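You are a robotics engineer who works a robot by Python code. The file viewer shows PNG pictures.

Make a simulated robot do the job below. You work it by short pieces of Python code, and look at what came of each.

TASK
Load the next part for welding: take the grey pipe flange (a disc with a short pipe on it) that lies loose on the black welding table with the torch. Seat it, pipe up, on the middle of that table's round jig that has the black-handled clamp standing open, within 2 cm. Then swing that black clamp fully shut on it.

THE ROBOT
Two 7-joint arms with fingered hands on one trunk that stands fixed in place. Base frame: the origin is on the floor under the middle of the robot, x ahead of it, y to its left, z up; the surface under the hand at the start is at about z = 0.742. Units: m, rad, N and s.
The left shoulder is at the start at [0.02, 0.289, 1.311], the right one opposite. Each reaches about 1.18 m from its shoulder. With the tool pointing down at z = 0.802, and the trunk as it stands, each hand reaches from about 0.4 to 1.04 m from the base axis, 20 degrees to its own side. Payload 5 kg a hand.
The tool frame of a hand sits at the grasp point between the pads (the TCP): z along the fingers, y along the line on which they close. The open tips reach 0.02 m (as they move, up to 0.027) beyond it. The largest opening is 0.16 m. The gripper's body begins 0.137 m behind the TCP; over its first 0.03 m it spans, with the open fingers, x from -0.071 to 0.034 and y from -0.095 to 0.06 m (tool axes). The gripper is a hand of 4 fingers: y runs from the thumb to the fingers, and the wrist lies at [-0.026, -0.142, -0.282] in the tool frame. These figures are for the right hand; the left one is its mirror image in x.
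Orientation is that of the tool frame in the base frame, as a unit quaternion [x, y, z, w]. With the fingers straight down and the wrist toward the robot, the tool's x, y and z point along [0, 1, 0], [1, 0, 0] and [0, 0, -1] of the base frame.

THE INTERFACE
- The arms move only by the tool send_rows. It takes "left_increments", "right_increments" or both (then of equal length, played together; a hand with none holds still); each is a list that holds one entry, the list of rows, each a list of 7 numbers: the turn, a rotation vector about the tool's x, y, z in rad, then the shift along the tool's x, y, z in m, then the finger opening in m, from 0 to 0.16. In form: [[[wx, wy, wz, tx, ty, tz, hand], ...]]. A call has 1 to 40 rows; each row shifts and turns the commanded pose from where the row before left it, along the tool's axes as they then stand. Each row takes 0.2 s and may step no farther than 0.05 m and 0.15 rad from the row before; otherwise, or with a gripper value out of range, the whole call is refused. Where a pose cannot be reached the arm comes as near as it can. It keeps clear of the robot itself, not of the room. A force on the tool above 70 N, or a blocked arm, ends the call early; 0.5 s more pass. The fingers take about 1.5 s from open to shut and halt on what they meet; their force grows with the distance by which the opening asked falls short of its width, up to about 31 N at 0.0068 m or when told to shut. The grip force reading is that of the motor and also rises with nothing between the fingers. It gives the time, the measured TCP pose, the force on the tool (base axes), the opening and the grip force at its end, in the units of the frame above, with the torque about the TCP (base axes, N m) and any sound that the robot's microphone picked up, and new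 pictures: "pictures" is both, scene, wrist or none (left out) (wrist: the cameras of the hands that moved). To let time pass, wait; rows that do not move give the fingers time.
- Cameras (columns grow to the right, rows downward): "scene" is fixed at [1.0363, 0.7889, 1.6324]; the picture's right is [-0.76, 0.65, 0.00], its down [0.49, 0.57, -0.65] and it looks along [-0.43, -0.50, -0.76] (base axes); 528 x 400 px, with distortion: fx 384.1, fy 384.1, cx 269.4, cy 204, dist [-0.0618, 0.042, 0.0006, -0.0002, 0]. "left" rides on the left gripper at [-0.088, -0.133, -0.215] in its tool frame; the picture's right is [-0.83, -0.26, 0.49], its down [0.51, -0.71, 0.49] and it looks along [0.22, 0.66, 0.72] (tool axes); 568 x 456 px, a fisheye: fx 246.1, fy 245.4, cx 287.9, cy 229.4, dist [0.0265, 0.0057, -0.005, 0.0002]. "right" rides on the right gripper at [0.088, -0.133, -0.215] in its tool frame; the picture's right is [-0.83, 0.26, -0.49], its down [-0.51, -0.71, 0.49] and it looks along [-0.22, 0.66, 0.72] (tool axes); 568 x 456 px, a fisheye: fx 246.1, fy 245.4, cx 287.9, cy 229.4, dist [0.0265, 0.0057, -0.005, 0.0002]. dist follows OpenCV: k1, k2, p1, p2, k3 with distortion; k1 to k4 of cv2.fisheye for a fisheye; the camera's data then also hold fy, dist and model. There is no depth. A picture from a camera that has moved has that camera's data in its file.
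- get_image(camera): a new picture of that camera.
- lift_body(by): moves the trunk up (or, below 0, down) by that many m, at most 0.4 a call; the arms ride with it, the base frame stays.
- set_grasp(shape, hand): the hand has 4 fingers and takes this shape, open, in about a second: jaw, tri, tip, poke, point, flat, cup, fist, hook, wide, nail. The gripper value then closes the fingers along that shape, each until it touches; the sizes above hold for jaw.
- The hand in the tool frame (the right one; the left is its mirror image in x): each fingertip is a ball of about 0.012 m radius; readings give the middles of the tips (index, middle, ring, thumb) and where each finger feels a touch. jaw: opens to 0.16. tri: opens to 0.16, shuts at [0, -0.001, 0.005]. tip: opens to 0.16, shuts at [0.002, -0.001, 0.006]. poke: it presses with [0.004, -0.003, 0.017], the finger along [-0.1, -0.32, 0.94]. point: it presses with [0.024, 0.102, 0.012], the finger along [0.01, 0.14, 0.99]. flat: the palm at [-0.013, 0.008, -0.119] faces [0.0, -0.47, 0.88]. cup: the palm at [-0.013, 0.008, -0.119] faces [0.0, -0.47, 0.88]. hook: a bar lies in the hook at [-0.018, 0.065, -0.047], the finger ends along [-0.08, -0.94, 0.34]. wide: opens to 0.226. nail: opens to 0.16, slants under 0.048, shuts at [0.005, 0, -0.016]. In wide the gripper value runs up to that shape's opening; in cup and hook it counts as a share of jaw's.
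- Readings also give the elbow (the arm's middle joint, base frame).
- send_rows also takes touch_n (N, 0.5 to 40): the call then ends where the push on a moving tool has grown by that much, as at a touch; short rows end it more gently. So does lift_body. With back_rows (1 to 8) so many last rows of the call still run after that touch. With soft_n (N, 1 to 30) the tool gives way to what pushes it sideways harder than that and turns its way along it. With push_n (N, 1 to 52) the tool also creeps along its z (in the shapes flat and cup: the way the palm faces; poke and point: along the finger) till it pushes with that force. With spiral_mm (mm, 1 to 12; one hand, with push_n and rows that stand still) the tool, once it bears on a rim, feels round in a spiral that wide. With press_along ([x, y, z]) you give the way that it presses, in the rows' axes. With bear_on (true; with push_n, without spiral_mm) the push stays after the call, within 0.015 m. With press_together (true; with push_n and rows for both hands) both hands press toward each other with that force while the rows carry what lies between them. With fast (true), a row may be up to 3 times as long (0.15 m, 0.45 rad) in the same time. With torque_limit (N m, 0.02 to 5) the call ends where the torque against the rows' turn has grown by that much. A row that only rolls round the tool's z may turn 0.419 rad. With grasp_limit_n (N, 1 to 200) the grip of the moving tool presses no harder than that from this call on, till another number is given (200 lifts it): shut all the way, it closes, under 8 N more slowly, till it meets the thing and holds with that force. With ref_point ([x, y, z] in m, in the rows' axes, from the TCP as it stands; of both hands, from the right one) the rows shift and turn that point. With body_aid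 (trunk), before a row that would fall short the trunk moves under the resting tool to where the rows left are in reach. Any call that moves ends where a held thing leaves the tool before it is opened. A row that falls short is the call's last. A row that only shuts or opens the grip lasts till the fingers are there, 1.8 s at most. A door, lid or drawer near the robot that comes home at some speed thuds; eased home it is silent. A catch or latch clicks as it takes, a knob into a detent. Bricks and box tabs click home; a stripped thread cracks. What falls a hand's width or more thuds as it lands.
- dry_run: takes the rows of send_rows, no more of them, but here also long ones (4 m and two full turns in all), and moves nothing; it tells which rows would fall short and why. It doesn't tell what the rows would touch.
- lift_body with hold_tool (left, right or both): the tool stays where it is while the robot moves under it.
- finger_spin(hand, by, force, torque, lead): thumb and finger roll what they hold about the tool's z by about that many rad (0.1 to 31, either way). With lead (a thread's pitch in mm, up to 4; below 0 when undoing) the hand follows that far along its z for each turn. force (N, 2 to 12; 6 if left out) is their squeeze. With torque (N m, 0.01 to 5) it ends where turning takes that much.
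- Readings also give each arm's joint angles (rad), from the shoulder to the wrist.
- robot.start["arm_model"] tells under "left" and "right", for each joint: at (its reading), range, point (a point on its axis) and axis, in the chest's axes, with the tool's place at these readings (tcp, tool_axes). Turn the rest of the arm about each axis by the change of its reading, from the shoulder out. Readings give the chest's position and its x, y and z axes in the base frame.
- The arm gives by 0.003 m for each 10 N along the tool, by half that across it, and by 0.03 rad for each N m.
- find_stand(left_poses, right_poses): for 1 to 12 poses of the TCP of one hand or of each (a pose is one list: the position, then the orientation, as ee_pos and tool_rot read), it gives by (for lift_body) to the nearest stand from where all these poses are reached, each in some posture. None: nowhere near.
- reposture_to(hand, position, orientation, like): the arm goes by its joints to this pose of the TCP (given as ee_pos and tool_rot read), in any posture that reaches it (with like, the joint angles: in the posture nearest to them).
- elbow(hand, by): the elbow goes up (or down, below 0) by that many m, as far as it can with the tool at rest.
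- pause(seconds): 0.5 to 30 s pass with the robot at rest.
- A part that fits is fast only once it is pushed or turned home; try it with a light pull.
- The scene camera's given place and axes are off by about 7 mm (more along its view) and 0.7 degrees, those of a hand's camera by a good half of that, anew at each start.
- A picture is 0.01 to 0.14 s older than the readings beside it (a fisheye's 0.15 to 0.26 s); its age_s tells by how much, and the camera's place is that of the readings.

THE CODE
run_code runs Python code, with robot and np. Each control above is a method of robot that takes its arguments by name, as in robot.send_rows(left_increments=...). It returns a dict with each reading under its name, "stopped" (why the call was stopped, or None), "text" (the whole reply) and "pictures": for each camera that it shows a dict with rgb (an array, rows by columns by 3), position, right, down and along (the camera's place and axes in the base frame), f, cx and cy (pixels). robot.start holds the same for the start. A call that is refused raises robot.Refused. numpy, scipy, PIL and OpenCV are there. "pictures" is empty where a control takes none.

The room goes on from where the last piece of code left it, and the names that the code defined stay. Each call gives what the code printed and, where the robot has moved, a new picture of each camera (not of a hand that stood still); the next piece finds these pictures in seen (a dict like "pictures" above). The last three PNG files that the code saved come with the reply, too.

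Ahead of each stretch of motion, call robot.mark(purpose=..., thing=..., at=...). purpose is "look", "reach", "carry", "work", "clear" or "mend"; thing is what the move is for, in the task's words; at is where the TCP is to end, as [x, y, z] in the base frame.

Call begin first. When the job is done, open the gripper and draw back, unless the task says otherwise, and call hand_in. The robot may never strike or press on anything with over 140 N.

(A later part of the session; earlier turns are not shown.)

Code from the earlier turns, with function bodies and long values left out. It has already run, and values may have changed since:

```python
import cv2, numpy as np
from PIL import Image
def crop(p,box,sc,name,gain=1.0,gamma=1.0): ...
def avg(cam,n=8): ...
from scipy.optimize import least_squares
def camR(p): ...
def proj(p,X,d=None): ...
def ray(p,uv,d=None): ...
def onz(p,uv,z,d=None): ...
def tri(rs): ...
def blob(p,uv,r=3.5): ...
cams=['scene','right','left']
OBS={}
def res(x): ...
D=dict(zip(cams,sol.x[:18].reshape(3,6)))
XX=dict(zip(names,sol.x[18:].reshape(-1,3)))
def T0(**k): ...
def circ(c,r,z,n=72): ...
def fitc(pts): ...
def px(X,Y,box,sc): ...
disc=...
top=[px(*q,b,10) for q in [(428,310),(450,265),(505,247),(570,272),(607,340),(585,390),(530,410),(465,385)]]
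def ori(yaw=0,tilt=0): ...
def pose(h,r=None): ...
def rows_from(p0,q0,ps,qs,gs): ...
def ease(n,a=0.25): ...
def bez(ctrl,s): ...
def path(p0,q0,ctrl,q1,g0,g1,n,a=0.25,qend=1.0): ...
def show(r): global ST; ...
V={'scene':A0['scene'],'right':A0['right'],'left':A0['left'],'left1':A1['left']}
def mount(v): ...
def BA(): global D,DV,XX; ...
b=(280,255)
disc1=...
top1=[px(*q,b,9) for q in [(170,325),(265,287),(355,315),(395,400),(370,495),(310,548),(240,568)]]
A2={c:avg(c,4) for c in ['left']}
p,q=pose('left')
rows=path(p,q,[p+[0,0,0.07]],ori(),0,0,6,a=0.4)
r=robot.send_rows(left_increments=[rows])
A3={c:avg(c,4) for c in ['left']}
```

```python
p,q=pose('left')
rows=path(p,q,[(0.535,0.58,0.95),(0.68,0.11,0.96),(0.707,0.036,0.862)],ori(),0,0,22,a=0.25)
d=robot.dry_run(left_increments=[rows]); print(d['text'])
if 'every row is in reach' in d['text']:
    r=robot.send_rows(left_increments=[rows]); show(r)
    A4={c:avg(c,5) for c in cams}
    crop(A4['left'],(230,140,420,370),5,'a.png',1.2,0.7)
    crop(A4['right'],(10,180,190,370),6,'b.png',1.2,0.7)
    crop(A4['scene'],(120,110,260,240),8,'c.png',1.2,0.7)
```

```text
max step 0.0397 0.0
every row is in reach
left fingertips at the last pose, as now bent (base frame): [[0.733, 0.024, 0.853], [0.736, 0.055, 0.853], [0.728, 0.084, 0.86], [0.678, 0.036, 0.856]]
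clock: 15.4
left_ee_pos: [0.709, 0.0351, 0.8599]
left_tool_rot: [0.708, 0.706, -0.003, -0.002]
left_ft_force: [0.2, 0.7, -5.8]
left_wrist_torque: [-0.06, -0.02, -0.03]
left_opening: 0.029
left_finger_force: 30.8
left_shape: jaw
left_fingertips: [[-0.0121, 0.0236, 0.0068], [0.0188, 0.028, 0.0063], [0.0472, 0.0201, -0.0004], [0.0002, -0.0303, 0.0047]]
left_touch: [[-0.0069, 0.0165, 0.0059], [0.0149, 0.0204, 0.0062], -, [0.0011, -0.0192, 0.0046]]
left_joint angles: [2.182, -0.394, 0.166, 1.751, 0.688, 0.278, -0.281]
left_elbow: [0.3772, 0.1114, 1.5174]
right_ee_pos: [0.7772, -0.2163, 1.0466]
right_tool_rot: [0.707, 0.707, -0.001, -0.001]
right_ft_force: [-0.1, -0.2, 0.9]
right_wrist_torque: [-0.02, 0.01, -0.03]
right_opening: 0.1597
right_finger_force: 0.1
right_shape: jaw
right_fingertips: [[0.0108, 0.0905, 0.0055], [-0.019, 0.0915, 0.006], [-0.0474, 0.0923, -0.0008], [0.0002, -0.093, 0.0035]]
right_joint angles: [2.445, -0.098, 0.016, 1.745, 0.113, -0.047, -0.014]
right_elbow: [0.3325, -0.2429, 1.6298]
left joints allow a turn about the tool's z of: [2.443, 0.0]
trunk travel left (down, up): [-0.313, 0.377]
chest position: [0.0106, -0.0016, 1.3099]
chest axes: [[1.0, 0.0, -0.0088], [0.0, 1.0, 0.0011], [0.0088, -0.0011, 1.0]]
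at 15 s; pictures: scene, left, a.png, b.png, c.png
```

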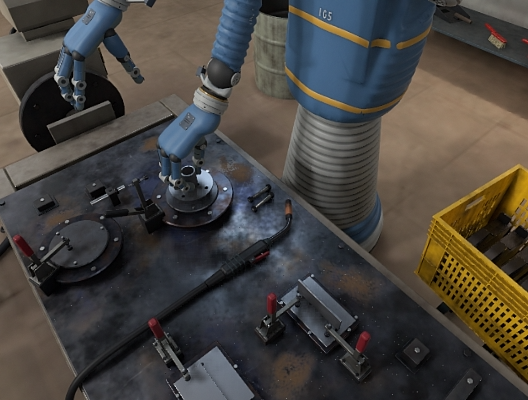

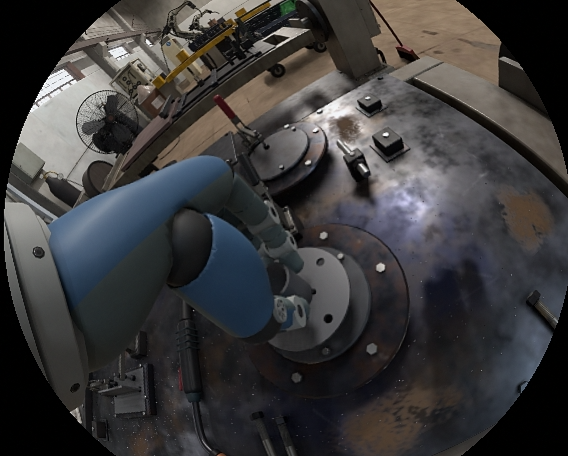

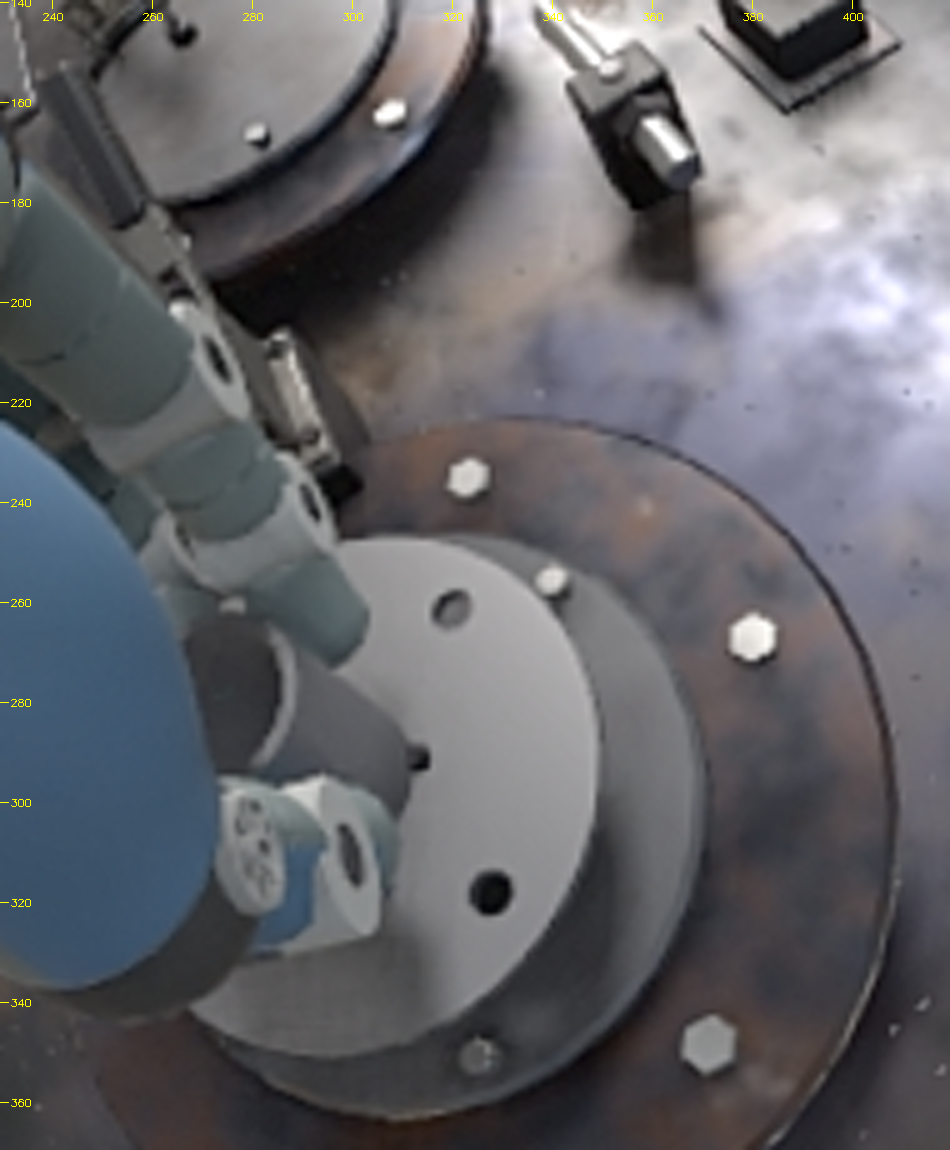

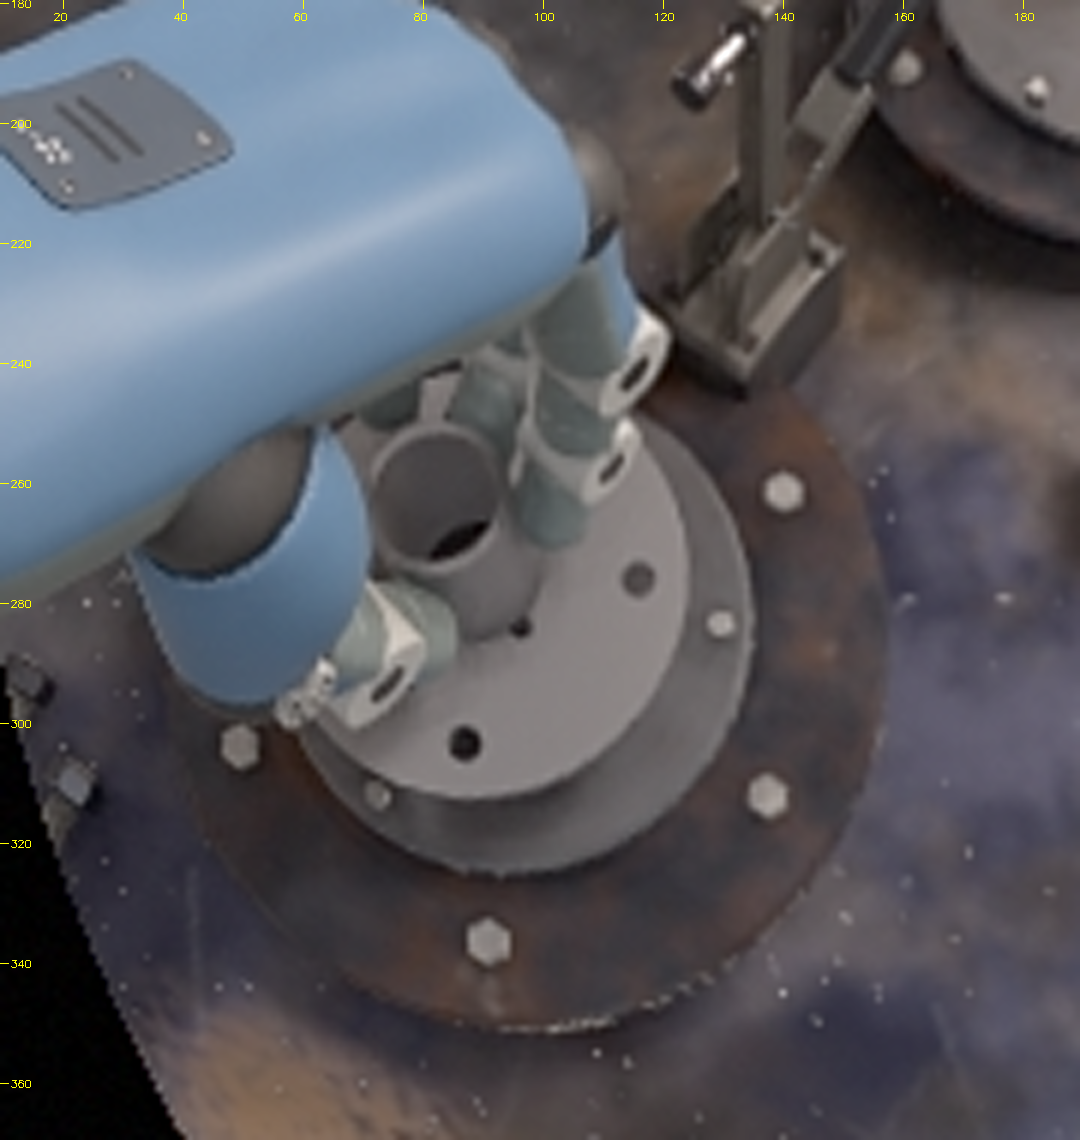

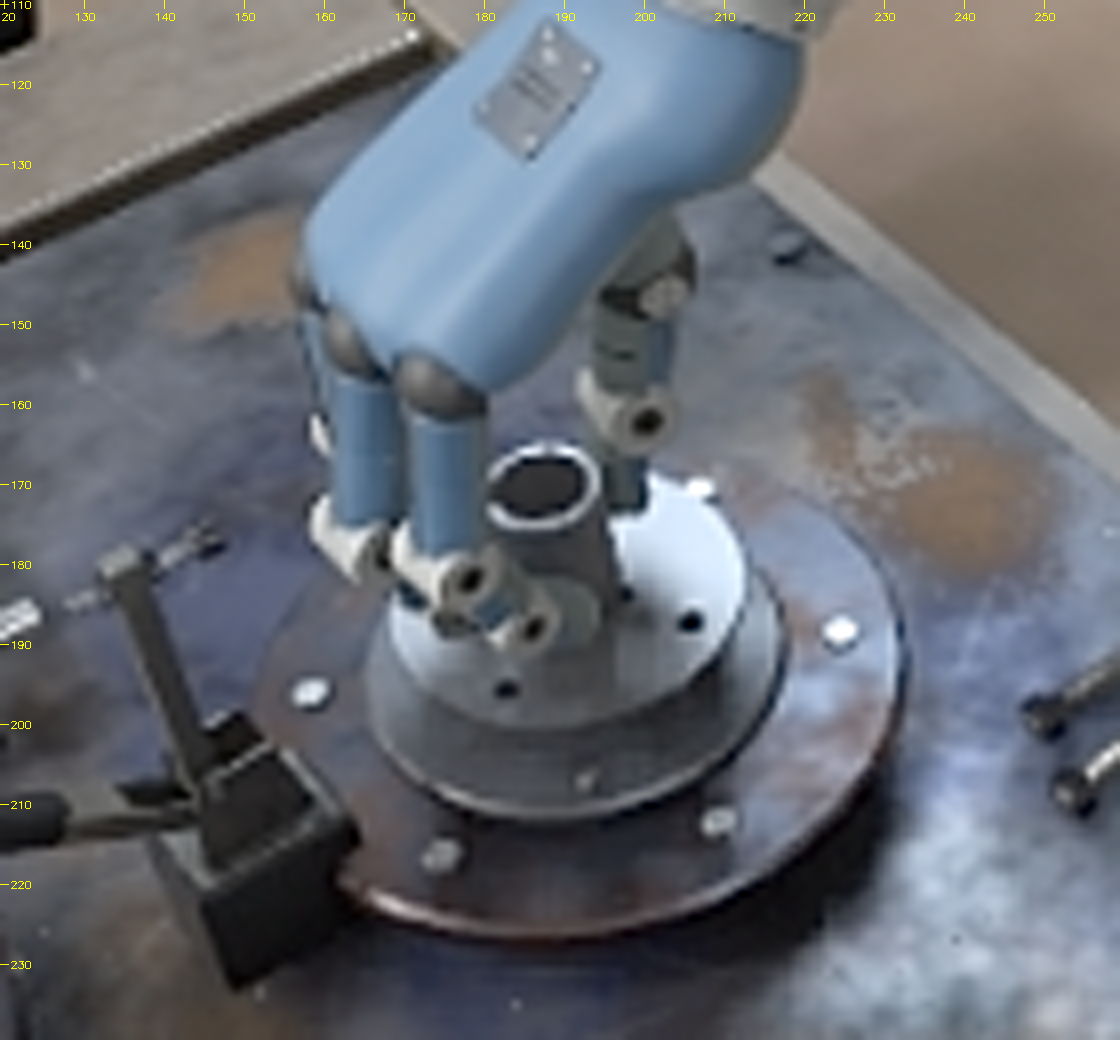

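```python
V['left4']=A4['left']; V['right4']=A4['right']
for n,uv in {'b2':(323.2,235),'b3':(380,266.9),'b4':(371.2,348.3),'b5':(296.2,376.5),'p1':(339.8,255.2),'p2':(325.4,350.5),'c1':(307.5,162.2)}.items():
    if n in('b5',): uv=blob(V['left4'],uv,6)
    OBS[n]['left4']=uv
for n in ['k1','k2','c5']:
    u=proj(V['left4'],XX[n],D['left'])[0]; u2=blob(V['left4'],u,3.5); print(n,u,u2); OBS[n]['left4']=u2
for n,uv in {'b2':(140.1,261.5),'b3':(137.5,312.2),'b4':(91,336.5),'b5':(49.6,303.8),'p1':(129.7,283.5),'p2':(72.4,311.7)}.items(): OBS[n]['right4']=uv
for n in ['k1','k2','c5','c1','c4']:
    u=proj(V['right4'],XX[n],D['right'])[0]; u2=blob(V['right4'],u,3.5); OBS[n]['right4']=u2
BA()
dl=[px(*q,(230,140),5) for q in [(345,541),(410,534),(480,553),(550,615),(590,700),(599,775),(580,870),(520,965),(430,1033),(330,1056),(250,1042),(195,1008)]]
dr=[px(*q,(10,180),6) for q in [(655,455),(682,520),(688,580),(670,660),(620,735),(550,783),(470,799),(400,787),(340,750)]]
ds=[px(*q,(120,110),8) for q in [(690,495),(730,535),(747,585),(730,640),(680,688),(610,717),(540,727),(470,717),(415,685),(388,640)]]
for z in (0.82,0.824,0.828,0.832):
    print(z,[fitc(np.array([onz(V[v],u,z,DV[v]) for u in pts])) for v,pts in (('left4',dl),('right4',dr),('scene',ds))])
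def TT(**k):
    X=tri([ray(V[c],uv,DV[c]) for c,uv in k.items()])
    return X.round(4),[(proj(V[c],X,DV[c])[0]-uv).round(1).tolist() for c,uv in k.items()]
print('pipe top',TT(scene=(187.3,170.2),right4=(82.5,262.2)))
print('hole',TT(left4=(319.8,261.2),right4=(115.8,276)),TT(left4=(327.6,318.1),right4=(87,303.4)))
```

```text
k1 [384.38215897 134.78736646] (np.float64(385.2175320106937), np.float64(134.00151962853525))
k2 [366.71548846  97.92982953] (np.float64(367.11617988764374), np.float64(97.49183799523514))
c5 [313.92468158 130.46847512] (np.float64(315.07298483685), np.float64(129.27869021558496))
scene [ 0.0038  0.0022 -0.0077  0.0041 -0.007  -0.0014]
right [ 0.0001  0.0048 -0.0048 -0.0036 -0.0043 -0.0025]
left [-0.0007 -0.0037  0.0065 -0.0021 -0.0025 -0.0001]
b1 [0.7979 0.0867 0.7859] 0.2
b2 [ 0.7951 -0.0131  0.7859] 0.1
b3 [ 0.7072 -0.0607  0.7859] 0.2
b4 [ 0.6222 -0.0087  0.7857] 0.2
b5 [0.6245 0.0908 0.7858] 0.3
b6 [0.7126 0.1384 0.7858] 0.1
p1 [ 0.743  -0.0232  0.7998] 0.1
p2 [0.6397 0.0389 0.7997] 0.3
p3 [0.7421 0.101  0.7993] 0.2
c1 [ 0.962  -0.0491  0.7859] 0.5
c2 [0.9652 0.0498 0.7858] 0.1
c3 [1.052  0.0978 0.7858] 0.2
c4 [ 1.1349 -0.0534  0.7859] 0.2
c5 [ 1.0472 -0.1014  0.7861] 0.3
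k1 [ 0.9237 -0.2004  0.778 ] 0.1
k2 [ 1.0735 -0.2509  0.7729] 0.2
fh1 [0.5032 0.6876 0.7471] 0.2
tb [0.486  0.4482 0.7441] 0.5
q1 [0.6254 0.4743 0.7684] 0.1
q2 [0.7375 0.4791 0.77  ] 0.4
q3 [0.738  0.5794 0.7686] 0.1
rh [0.7921 0.5073 0.9143] 0.2
noz [0.4937 0.2362 0.758 ] 0.3
fh2 [0.5558 0.603  0.7472] 0.1
fh3 [0.4872 0.6198 0.7437] 0.1
q4 [0.626  0.6243 0.7695] 0.1
q5 [0.6619 0.6352 0.7696] 0.1
jig [0.70990112 0.03888935 0.7858437 ] [0.70825518 0.03890443 0.79958978]
0.82 [(array([0.7109, 0.0432]), np.float64(0.0661)), (array([0.7096, 0.045 ]), np.float64(0.0668)), (array([0.7073, 0.0382]), np.float64(0.0664))]
0.824 [(array([0.7089, 0.0417]), np.float64(0.065)), (array([0.709 , 0.0434]), np.float64(0.0662)), (array([0.709 , 0.0419]), np.float64(0.066))]
0.828 [(array([0.7069, 0.0402]), np.float64(0.064)), (array([0.7084, 0.0418]), np.float64(0.0656)), (array([0.7106, 0.0456]), np.float64(0.0657))]
0.832 [(array([0.7048, 0.0387]), np.float64(0.0629)), (array([0.7078, 0.0402]), np.float64(0.065)), (array([0.7122, 0.0494]), np.float64(0.0654))]
pipe top (array([0.7098, 0.0419, 0.88  ]), [[-0.3, 0.1], [-0.5, 0.3]])
hole (array([ 7.351e-01, -7.000e-04,  8.248e-01]), [[-0.2, 0.0], [0.1, 0.1]]) (array([0.6662, 0.0155, 0.8256]), [[-0.1, 0.0], [0.1, 0.1]])
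at 15 s; pictures: none, as the robot has not moved
```

```python
p,q=pose('left')
dz=[0.005,0.011,0.016,0.020,0.023,0.026,0.029,0.032,0.035]
f=[0.4,0.8,1,1,1,1,1,1,1]
ps=[p+np.array([0.0008*a,-0.003*a,-z]) for a,z in zip(f,dz)]
rows=rows_from(p,q,ps,[q]*len(ps),[0]*len(ps))
r=robot.send_rows(left_increments=[rows],touch_n=6); show(r)
A5={c:avg(c,5) for c in cams}
crop(A5['left'],(230,200,420,390),5,'a.png',1.2,0.7)
crop(A5['right'],(30,220,170,350),8,'b.png',1.2,0.7)
crop(A5['scene'],(145,145,245,235),10,'c.png',1.2,0.7)
```

```text
clock: 17.9
left_ee_pos: [0.7103, 0.0321, 0.8339]
left_tool_rot: [0.708, 0.706, -0.002, -0.002]
left_ft_force: [-0.4, 0.3, -6.1]
left_wrist_torque: [0.04, -0.03, 0.02]
left_opening: 0.0301
left_finger_force: 30.8
left_shape: jaw
left_fingertips: [[-0.0114, 0.0231, 0.0063], [0.019, 0.0268, 0.0061], [0.0472, 0.0201, -0.0004], [0.0002, -0.0303, 0.0047]]
left_touch: [[-0.0059, 0.0164, 0.0055], [0.0147, 0.0197, 0.0063], -, [0.0016, -0.0196, 0.0041]]
left_joint angles: [2.094, -0.281, 0.262, 1.717, 0.838, 0.396, -0.552]
left_elbow: [0.4086, 0.1597, 1.4934]
right_ee_pos: [0.7774, -0.2165, 1.0466]
right_tool_rot: [0.707, 0.707, -0.001, -0.001]
right_ft_force: [-0.4, 0.7, -0.6]
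right_wrist_torque: [0.03, -0.03, -0.02]
right_opening: 0.1597
right_finger_force: 0.1
right_shape: jaw
right_fingertips: [[0.0108, 0.0905, 0.0055], [-0.019, 0.0915, 0.006], [-0.0474, 0.0923, -0.0008], [0.0002, -0.093, 0.0035]]
right_joint angles: [2.447, -0.098, 0.016, 1.745, 0.113, -0.049, -0.014]
right_elbow: [0.3325, -0.2429, 1.6298]
left joints allow a turn about the tool's z of: [2.443, -2.094]
trunk travel left (down, up): [-0.312, 0.378]
chest position: [0.0122, -0.002, 1.3084]
chest axes: [[1.0, 0.0001, -0.0089], [-0.0001, 1.0, 0.0011], [0.0089, -0.0011, 1.0]]
stopped in row 9 (left hand): the force on the tool changed by as much as was asked; the commanded pose now lies on the row's line, as far along as the tool got
at 18 s; pictures: scene, left, a.png, b.png, c.png
```

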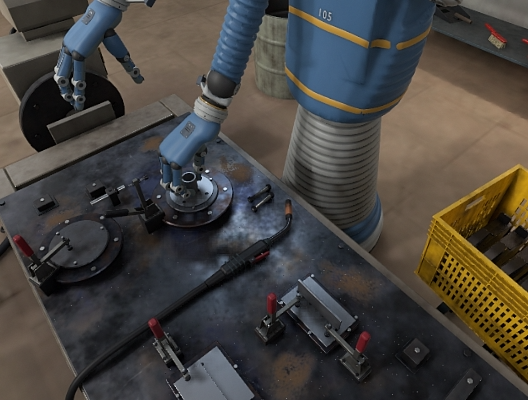

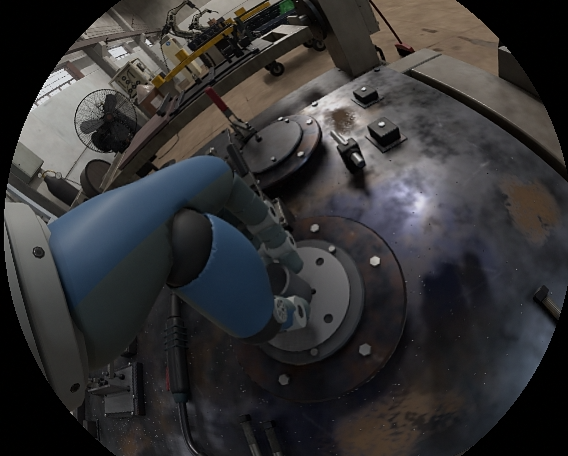

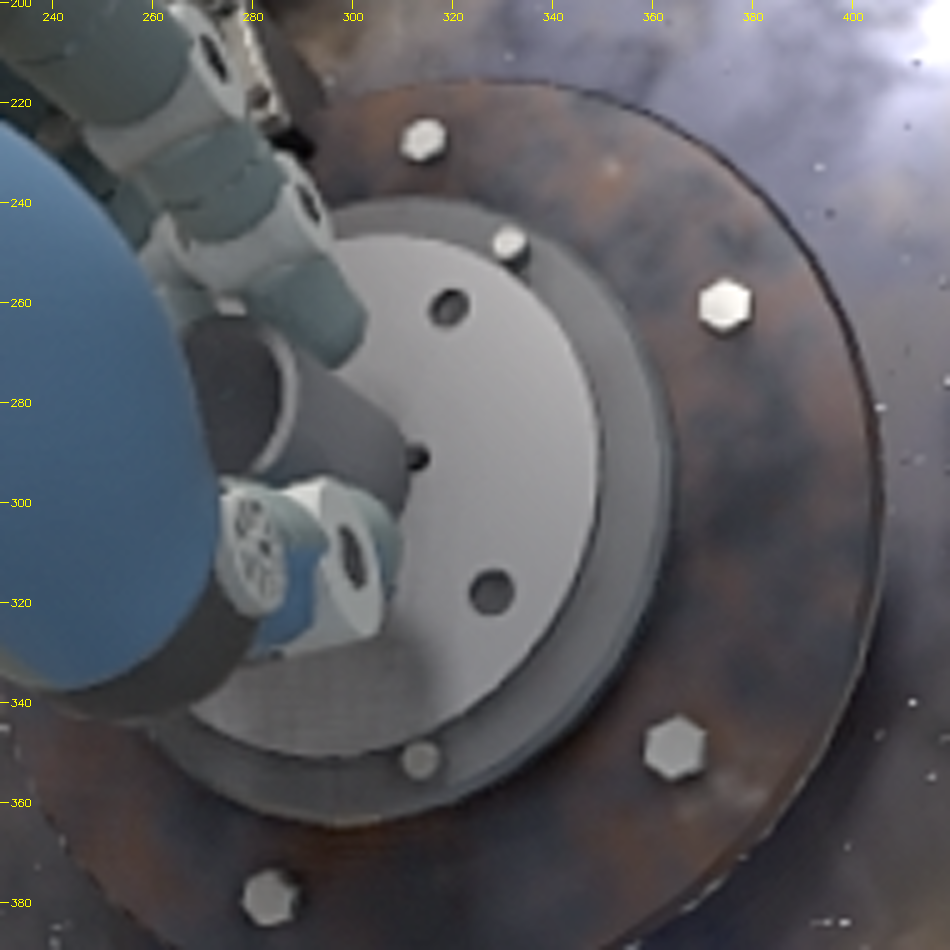

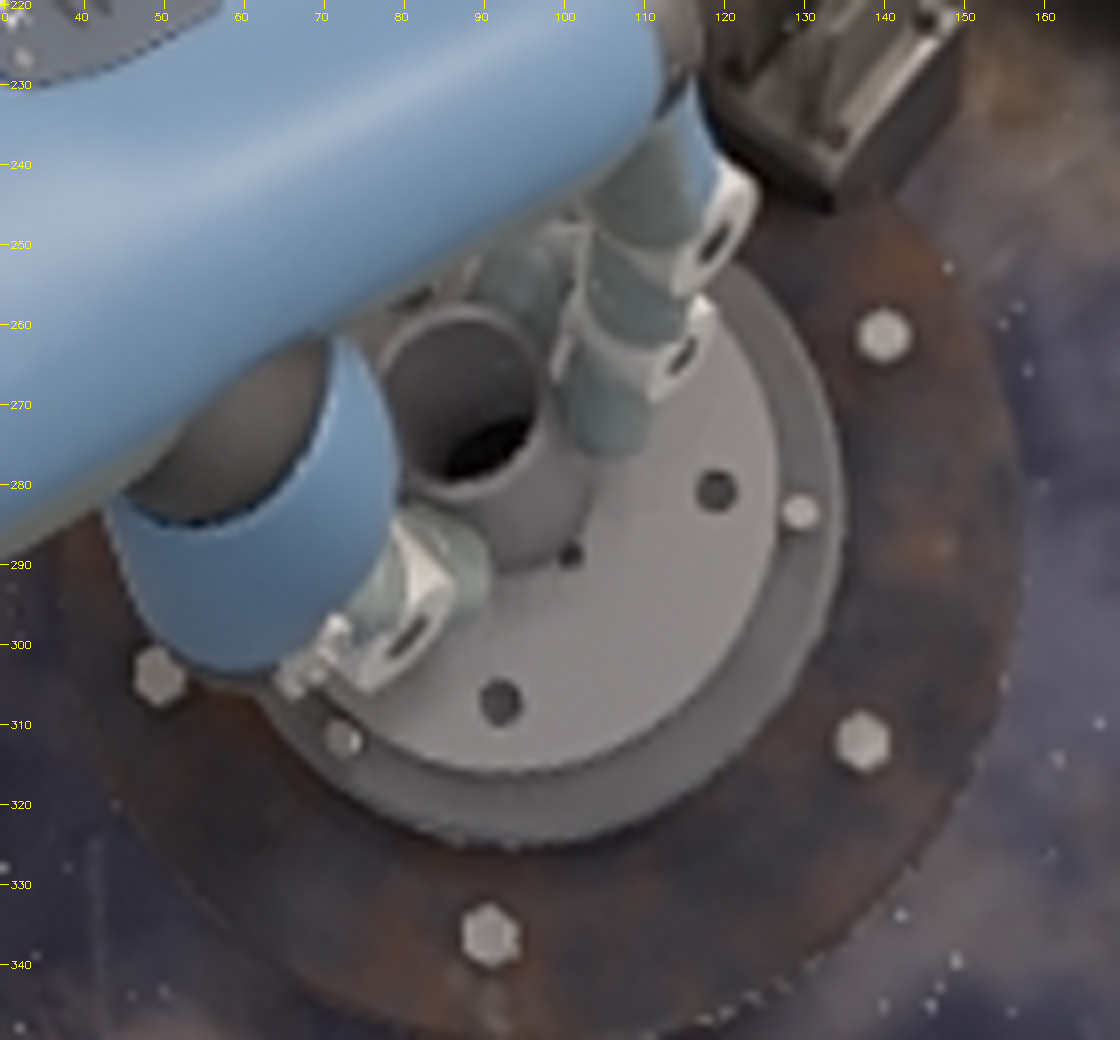

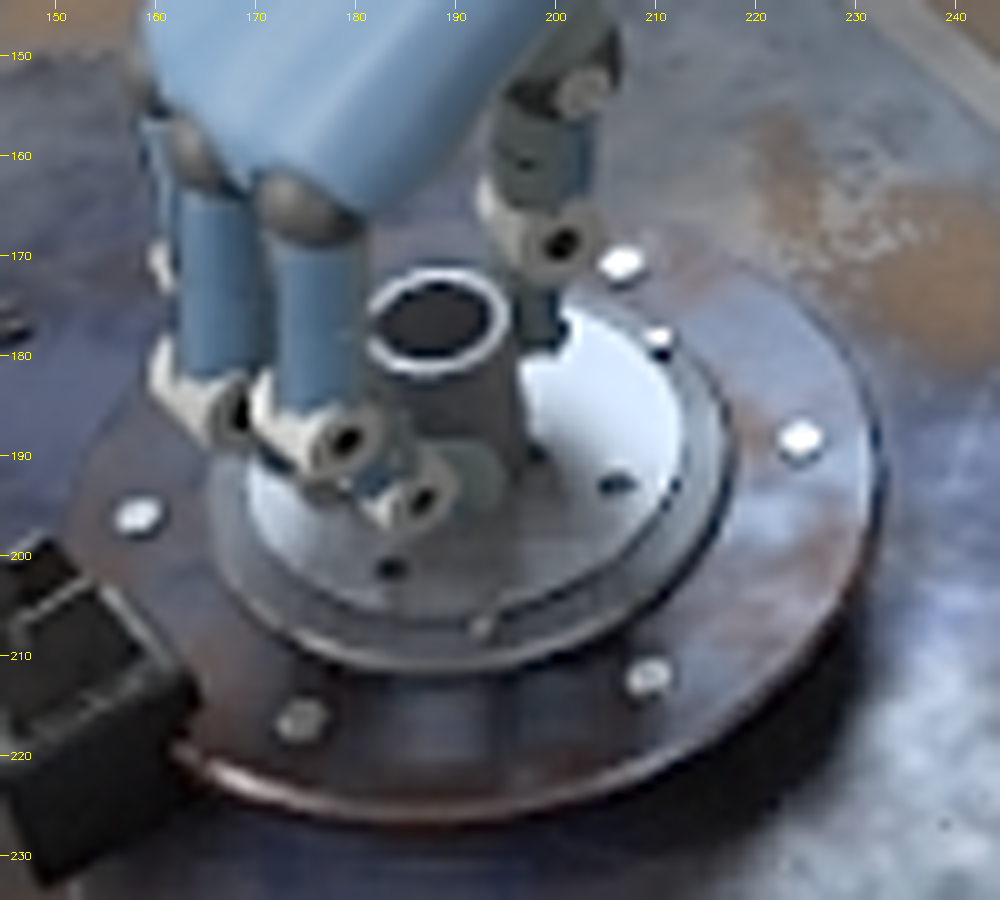

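```python
r=robot.send_rows(left_increments=[[[0,0,0,0,0,0.002,0],[0,0,0,0,0,0,0]]]); show(r)
if r['left_ft_force'][2]>-4:
    robot.mark(purpose='clear',thing='grey pipe flange',at=[0.55,0.36,1.08])
    r=robot.send_rows(left_increments=[[[0,0,0,0,0,0,0.07]]]); show(r)
```

```text
clock: 18.4
left_ee_pos: [0.7102, 0.032, 0.8337]
left_tool_rot: [0.709, 0.705, -0.001, -0.002]
left_ft_force: [-0.2, 0.1, -2.6]
left_wrist_torque: [-0.02, 0.0, 0.02]
left_opening: 0.0301
left_finger_force: 30.9
left_shape: jaw
left_fingertips: [[-0.0114, 0.0231, 0.0063], [0.019, 0.0268, 0.0061], [0.0472, 0.0201, -0.0004], [0.0002, -0.0303, 0.0047]]
left_touch: [[-0.006, 0.0156, 0.0061], [0.0147, 0.0184, 0.006], -, [0.001, -0.0194, 0.0037]]
left_joint angles: [2.091, -0.267, 0.274, 1.717, 0.852, 0.41, -0.581]
left_elbow: [0.4125, 0.1628, 1.4929]
right_ee_pos: [0.7769, -0.2164, 1.0467]
right_tool_rot: [0.707, 0.707, -0.001, -0.001]
right_ft_force: [0.0, 0.4, 0.1]
right_wrist_torque: [-0.04, 0.01, 0.0]
right_opening: 0.1597
right_finger_force: 0.0
right_shape: jaw
right_fingertips: [[0.0108, 0.0905, 0.0055], [-0.019, 0.0915, 0.006], [-0.0474, 0.0923, -0.0008], [0.0002, -0.093, 0.0035]]
right_joint angles: [2.449, -0.098, 0.016, 1.745, 0.113, -0.049, -0.014]
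right_elbow: [0.3314, -0.2462, 1.6296]
left joints allow a turn about the tool's z of: [2.443, -2.094]
trunk travel left (down, up): [-0.312, 0.378]
chest position: [0.0111, -0.0009, 1.3089]
chest axes: [[1.0, 0.0, -0.0087], [0.0, 1.0, 0.0008], [0.0087, -0.0008, 1.0]]
clock: 19.8
left_ee_pos: [0.7109, 0.0324, 0.8316]
left_tool_rot: [0.708, 0.706, -0.002, -0.003]
left_ft_force: [0.1, -0.5, -0.4]
left_mean force: [-0.16, 0.29, -0.25]
left_wrist_torque: [0.0, -0.02, 0.02]
left_opening: 0.0692
left_finger_force: 0.1
left_shape: jaw
left_fingertips: [[-0.0103, 0.0462, 0.0059], [0.0204, 0.0472, 0.0052], [0.0485, 0.0479, -0.0002], [-0.0002, -0.0489, 0.0039]]
left_joint angles: [2.087, -0.267, 0.274, 1.714, 0.852, 0.407, -0.581]
left_elbow: [0.4087, 0.1613, 1.4914]
right_ee_pos: [0.7771, -0.2166, 1.0467]
right_tool_rot: [0.707, 0.707, -0.001, -0.001]
right_ft_force: [0.1, -0.4, 0.5]
right_mean force: [-0.03, 0.08, 0.04]
right_wrist_torque: [0.02, 0.0, 0.01]
right_opening: 0.1597
right_finger_force: 0.1
right_shape: jaw
right_fingertips: [[0.0108, 0.0905, 0.0055], [-0.019, 0.0915, 0.006], [-0.0474, 0.0923, -0.0008], [0.0002, -0.093, 0.0035]]
right_joint angles: [2.447, -0.098, 0.016, 1.744, 0.113, -0.051, -0.014]
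right_elbow: [0.3314, -0.2462, 1.6296]
left joints allow a turn about the tool's z of: [2.443, -2.094]
trunk travel left (down, up): [-0.312, 0.378]
chest position: [0.0109, -0.0012, 1.309]
chest axes: [[1.0, 0.0, -0.0085], [0.0, 1.0, 0.0011], [0.0085, -0.0011, 1.0]]
at 20 s; pictures: scene, left
```

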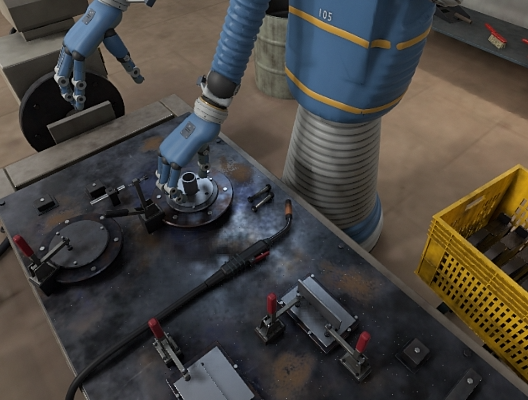

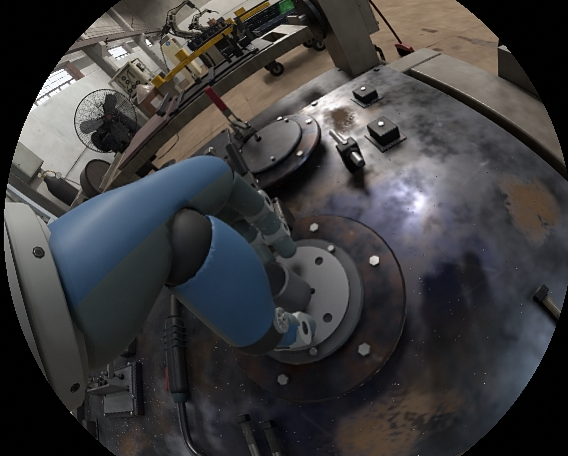

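```python
def rect(p,d,o,ex,ey,xr,yr,res=0.0003,gain=1.4,gamma=0.6,grid=0.02):
    xs=np.arange(xr[0],xr[1],res); ys=np.arange(yr[1],yr[0],-res)
    Xg,Yg=np.meshgrid(xs,ys); Pt=np.array(o)+Xg.reshape(-1,1)*np.array(ex)+Yg.reshape(-1,1)*np.array(ey)
    uv=proj(p,Pt,d).astype(np.float32)
    im=cv2.remap(p['rgb'].astype(np.float32),uv[:,0].reshape(Xg.shape),uv[:,1].reshape(Xg.shape),cv2.INTER_CUBIC)
    im=(np.clip(np.clip(im,0,None)/255*gain,0,1)**gamma*255).astype(np.uint8).copy()
    for x in np.arange(np.ceil(xr[0]/grid)*grid,xr[1],grid):
        X=int((x-xr[0])/res); cv2.putText(im,'%.2f'%x,(X-14,12),0,0.38,(255,255,0),1)
        for y in np.arange(np.ceil(yr[0]/grid)*grid,yr[1],grid):
            Y=int((yr[1]-y)/res); cv2.circle(im,(X,Y),1,(0,255,0),-1)
    for y in np.arange(np.ceil(yr[0]/grid)*grid,yr[1],grid):
        Y=int((yr[1]-y)/res); cv2.putText(im,'%.2f'%y,(0,Y+4),0,0.38,(255,255,0),1)
    return im
ims=[rect(V[v],DV[v],(0,0.039,0),(1,0,0),(0,0,1),(0.79,0.99),(0.77,0.96),0.00035) for v in ['scene','left1','right','left4']]
Image.fromarray(np.vstack([np.hstack(ims[:2]),np.hstack(ims[2:])])).save('a.png')
# red clamp of the other round jig, in its own plane
cB=np.array([1.0496,-0.0018,0]); 
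print(TT(scene=(16.5,237.5),right=(221,107),left=(364.8,82)),TT(scene=(69.8,247.8),right=(199.2,169),left=(394,120)))
e=np.array([1.153-1.0496,0.036+0.0018,0]); e/=np.linalg.norm(e)
ims=[rect(V[v],DV[v],cB,e,(0,0,1),(0.0,0.2),(0.77,0.96),0.00035) for v in ['scene','left1','left','left4']]
Image.fromarray(np.vstack([np.hstack(ims[:2]),np.hstack(ims[2:])])).save('b.png')
crop(V['left4'],(215,135,305,245),10,'c.png',1.4,0.6)
```

```text
(array([1.151 , 0.0376, 0.9445]), [[0.3, -0.3], [0.3, 0.4], [-0.5, -0.0]]) (array([1.0747, 0.0104, 0.801 ]), [[-0.2, -0.1], [-0.1, 0.0], [0.0, 0.1]])
at 20 s; pictures: a.png, b.png, c.png
```

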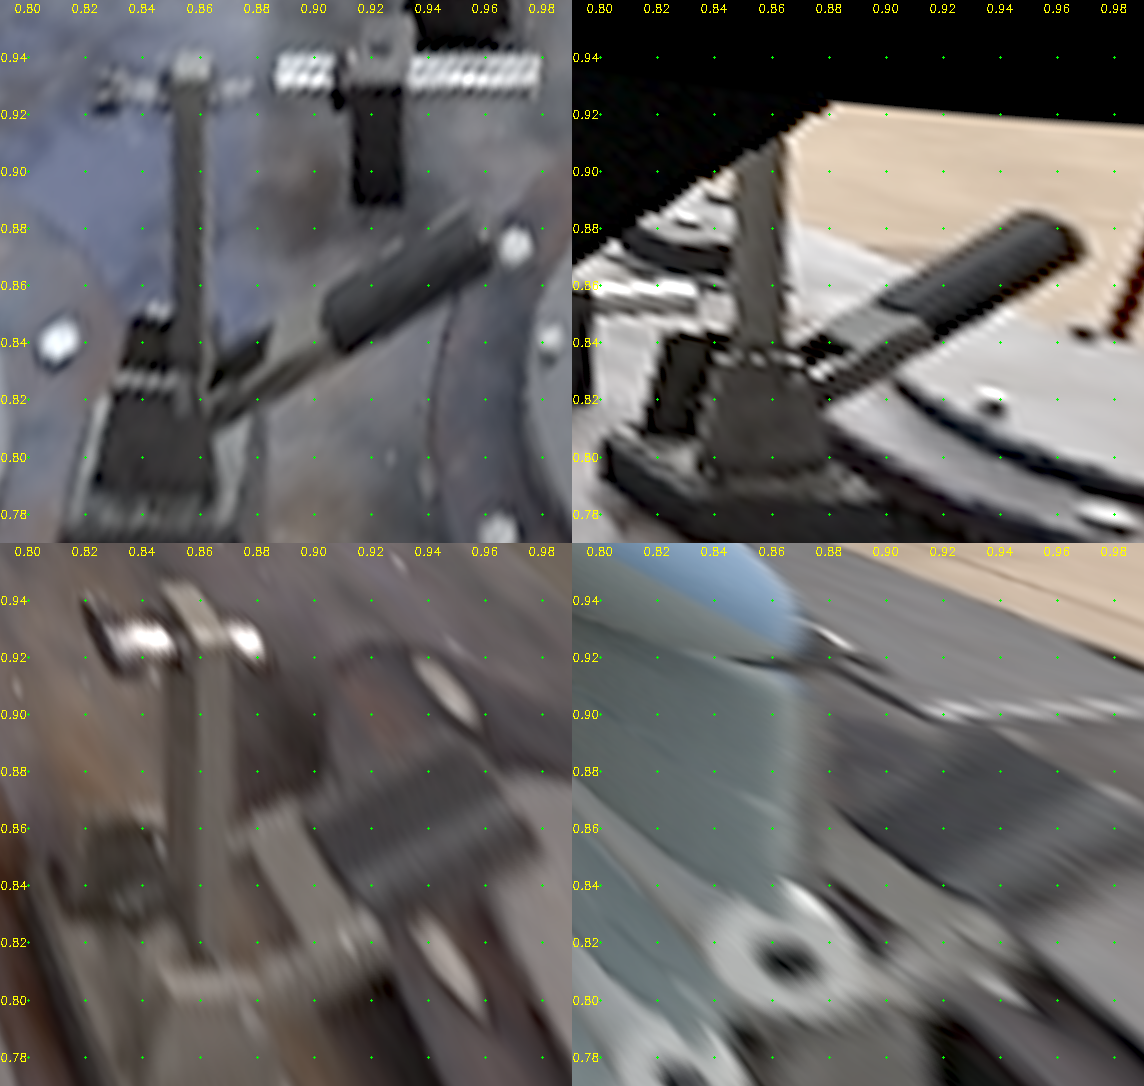

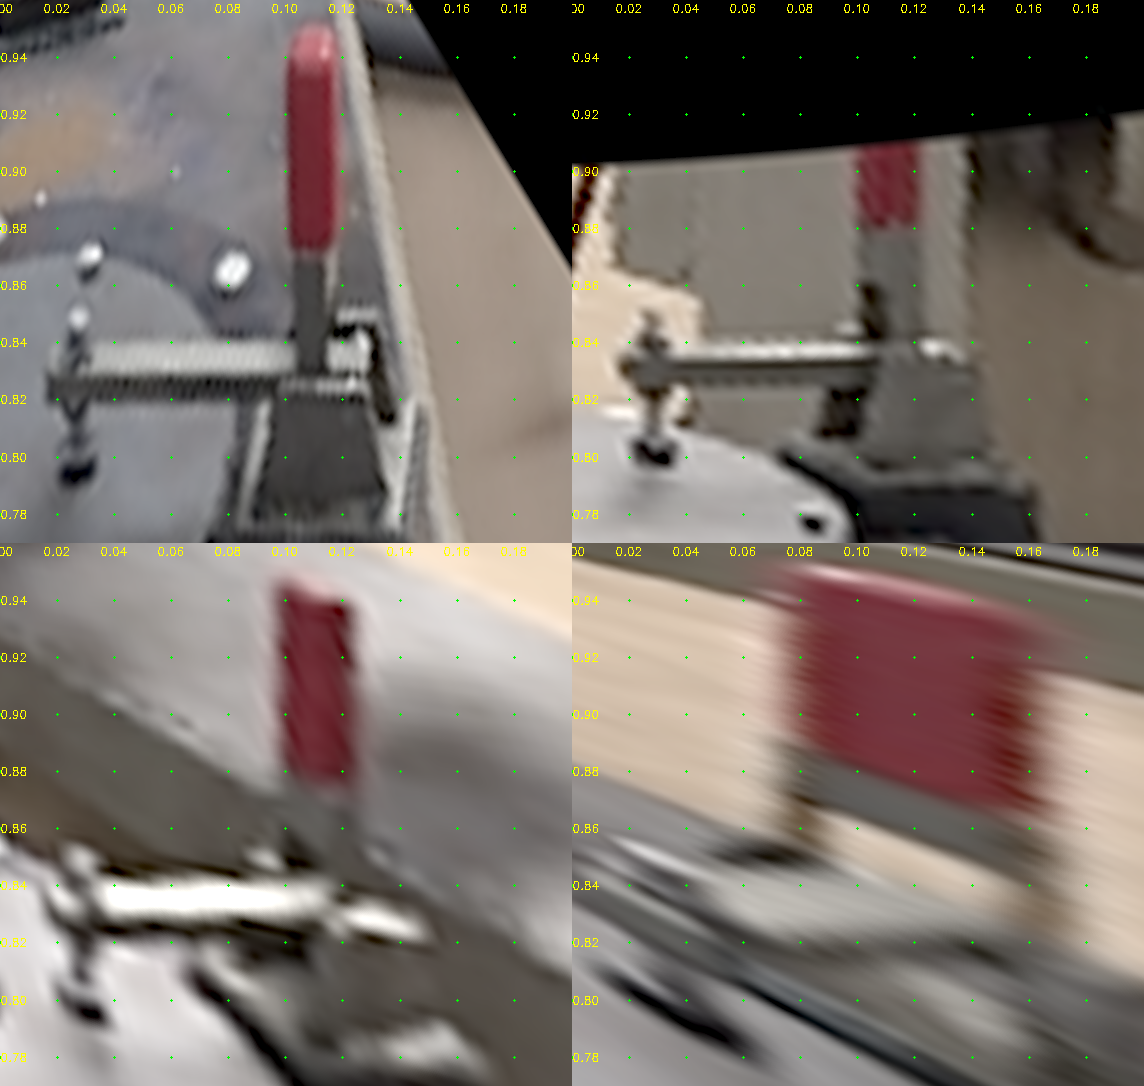

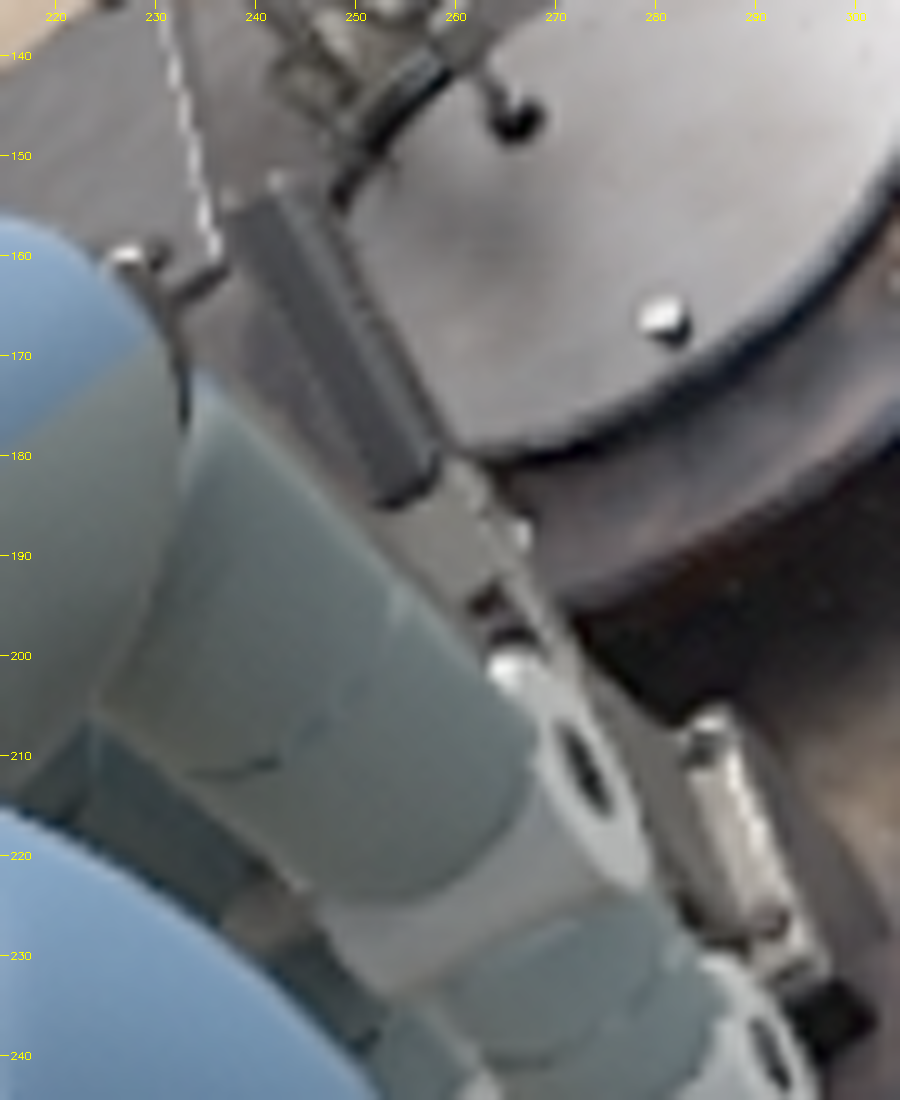

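```python
PIV=np.array([0.8425,0.039,0.810])
def hp(deg,r): a=np.radians(deg); return PIV+r*np.array([np.cos(a),0,np.sin(a)])
robot.mark(purpose='reach',thing='black clamp handle',at=hp(30,0.113).round(3).tolist())
r=robot.set_grasp(shape='tip',hand='right'); show(r)
B={c:avg(c,4) for c in ['scene','right']}
crop(B['scene'],(30,0,170,130),8,'a.png',1.2,0.7)
crop(B['right'],(220,130,440,390),4,'b.png',1.2,0.7)
```

```text
clock: 20.7
left_ee_pos: [0.7109, 0.0324, 0.8318]
left_tool_rot: [0.708, 0.706, -0.002, -0.003]
left_ft_force: [-0.2, 0.3, 0.1]
left_wrist_torque: [0.0, -0.02, 0.0]
left_opening: 0.0692
left_finger_force: 0.1
left_shape: jaw
left_fingertips: [[-0.0103, 0.0462, 0.0059], [0.0204, 0.0472, 0.0052], [0.0485, 0.0479, -0.0002], [-0.0002, -0.0489, 0.0039]]
left_joint angles: [2.087, -0.267, 0.274, 1.714, 0.852, 0.407, -0.581]
left_elbow: [0.4087, 0.1613, 1.4914]
right_ee_pos: [0.7769, -0.2166, 1.0471]
right_tool_rot: [0.708, 0.706, -0.002, 0.0]
right_ft_force: [-1.1, 0.0, 0.8]
right_wrist_torque: [-0.02, 0.0, 0.02]
right_opening: 0.1518
right_finger_force: 0.1
right_shape: tip
right_fingertips: [[0.0008, 0.0907, 0.0046], [-0.0157, -0.0041, -0.0727], [-0.045, -0.0109, -0.0797], [0.0002, -0.093, 0.0035]]
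right_joint angles: [2.447, -0.099, 0.014, 1.745, 0.113, -0.051, -0.014]
right_elbow: [0.3334, -0.2433, 1.6284]
trunk travel left (down, up): [-0.312, 0.378]
chest position: [0.0107, -0.0011, 1.309]
chest axes: [[1.0, 0.0, -0.0083], [0.0, 1.0, 0.001], [0.0083, -0.001, 1.0]]
at 25 s; pictures: scene, right, a.png, b.png
```

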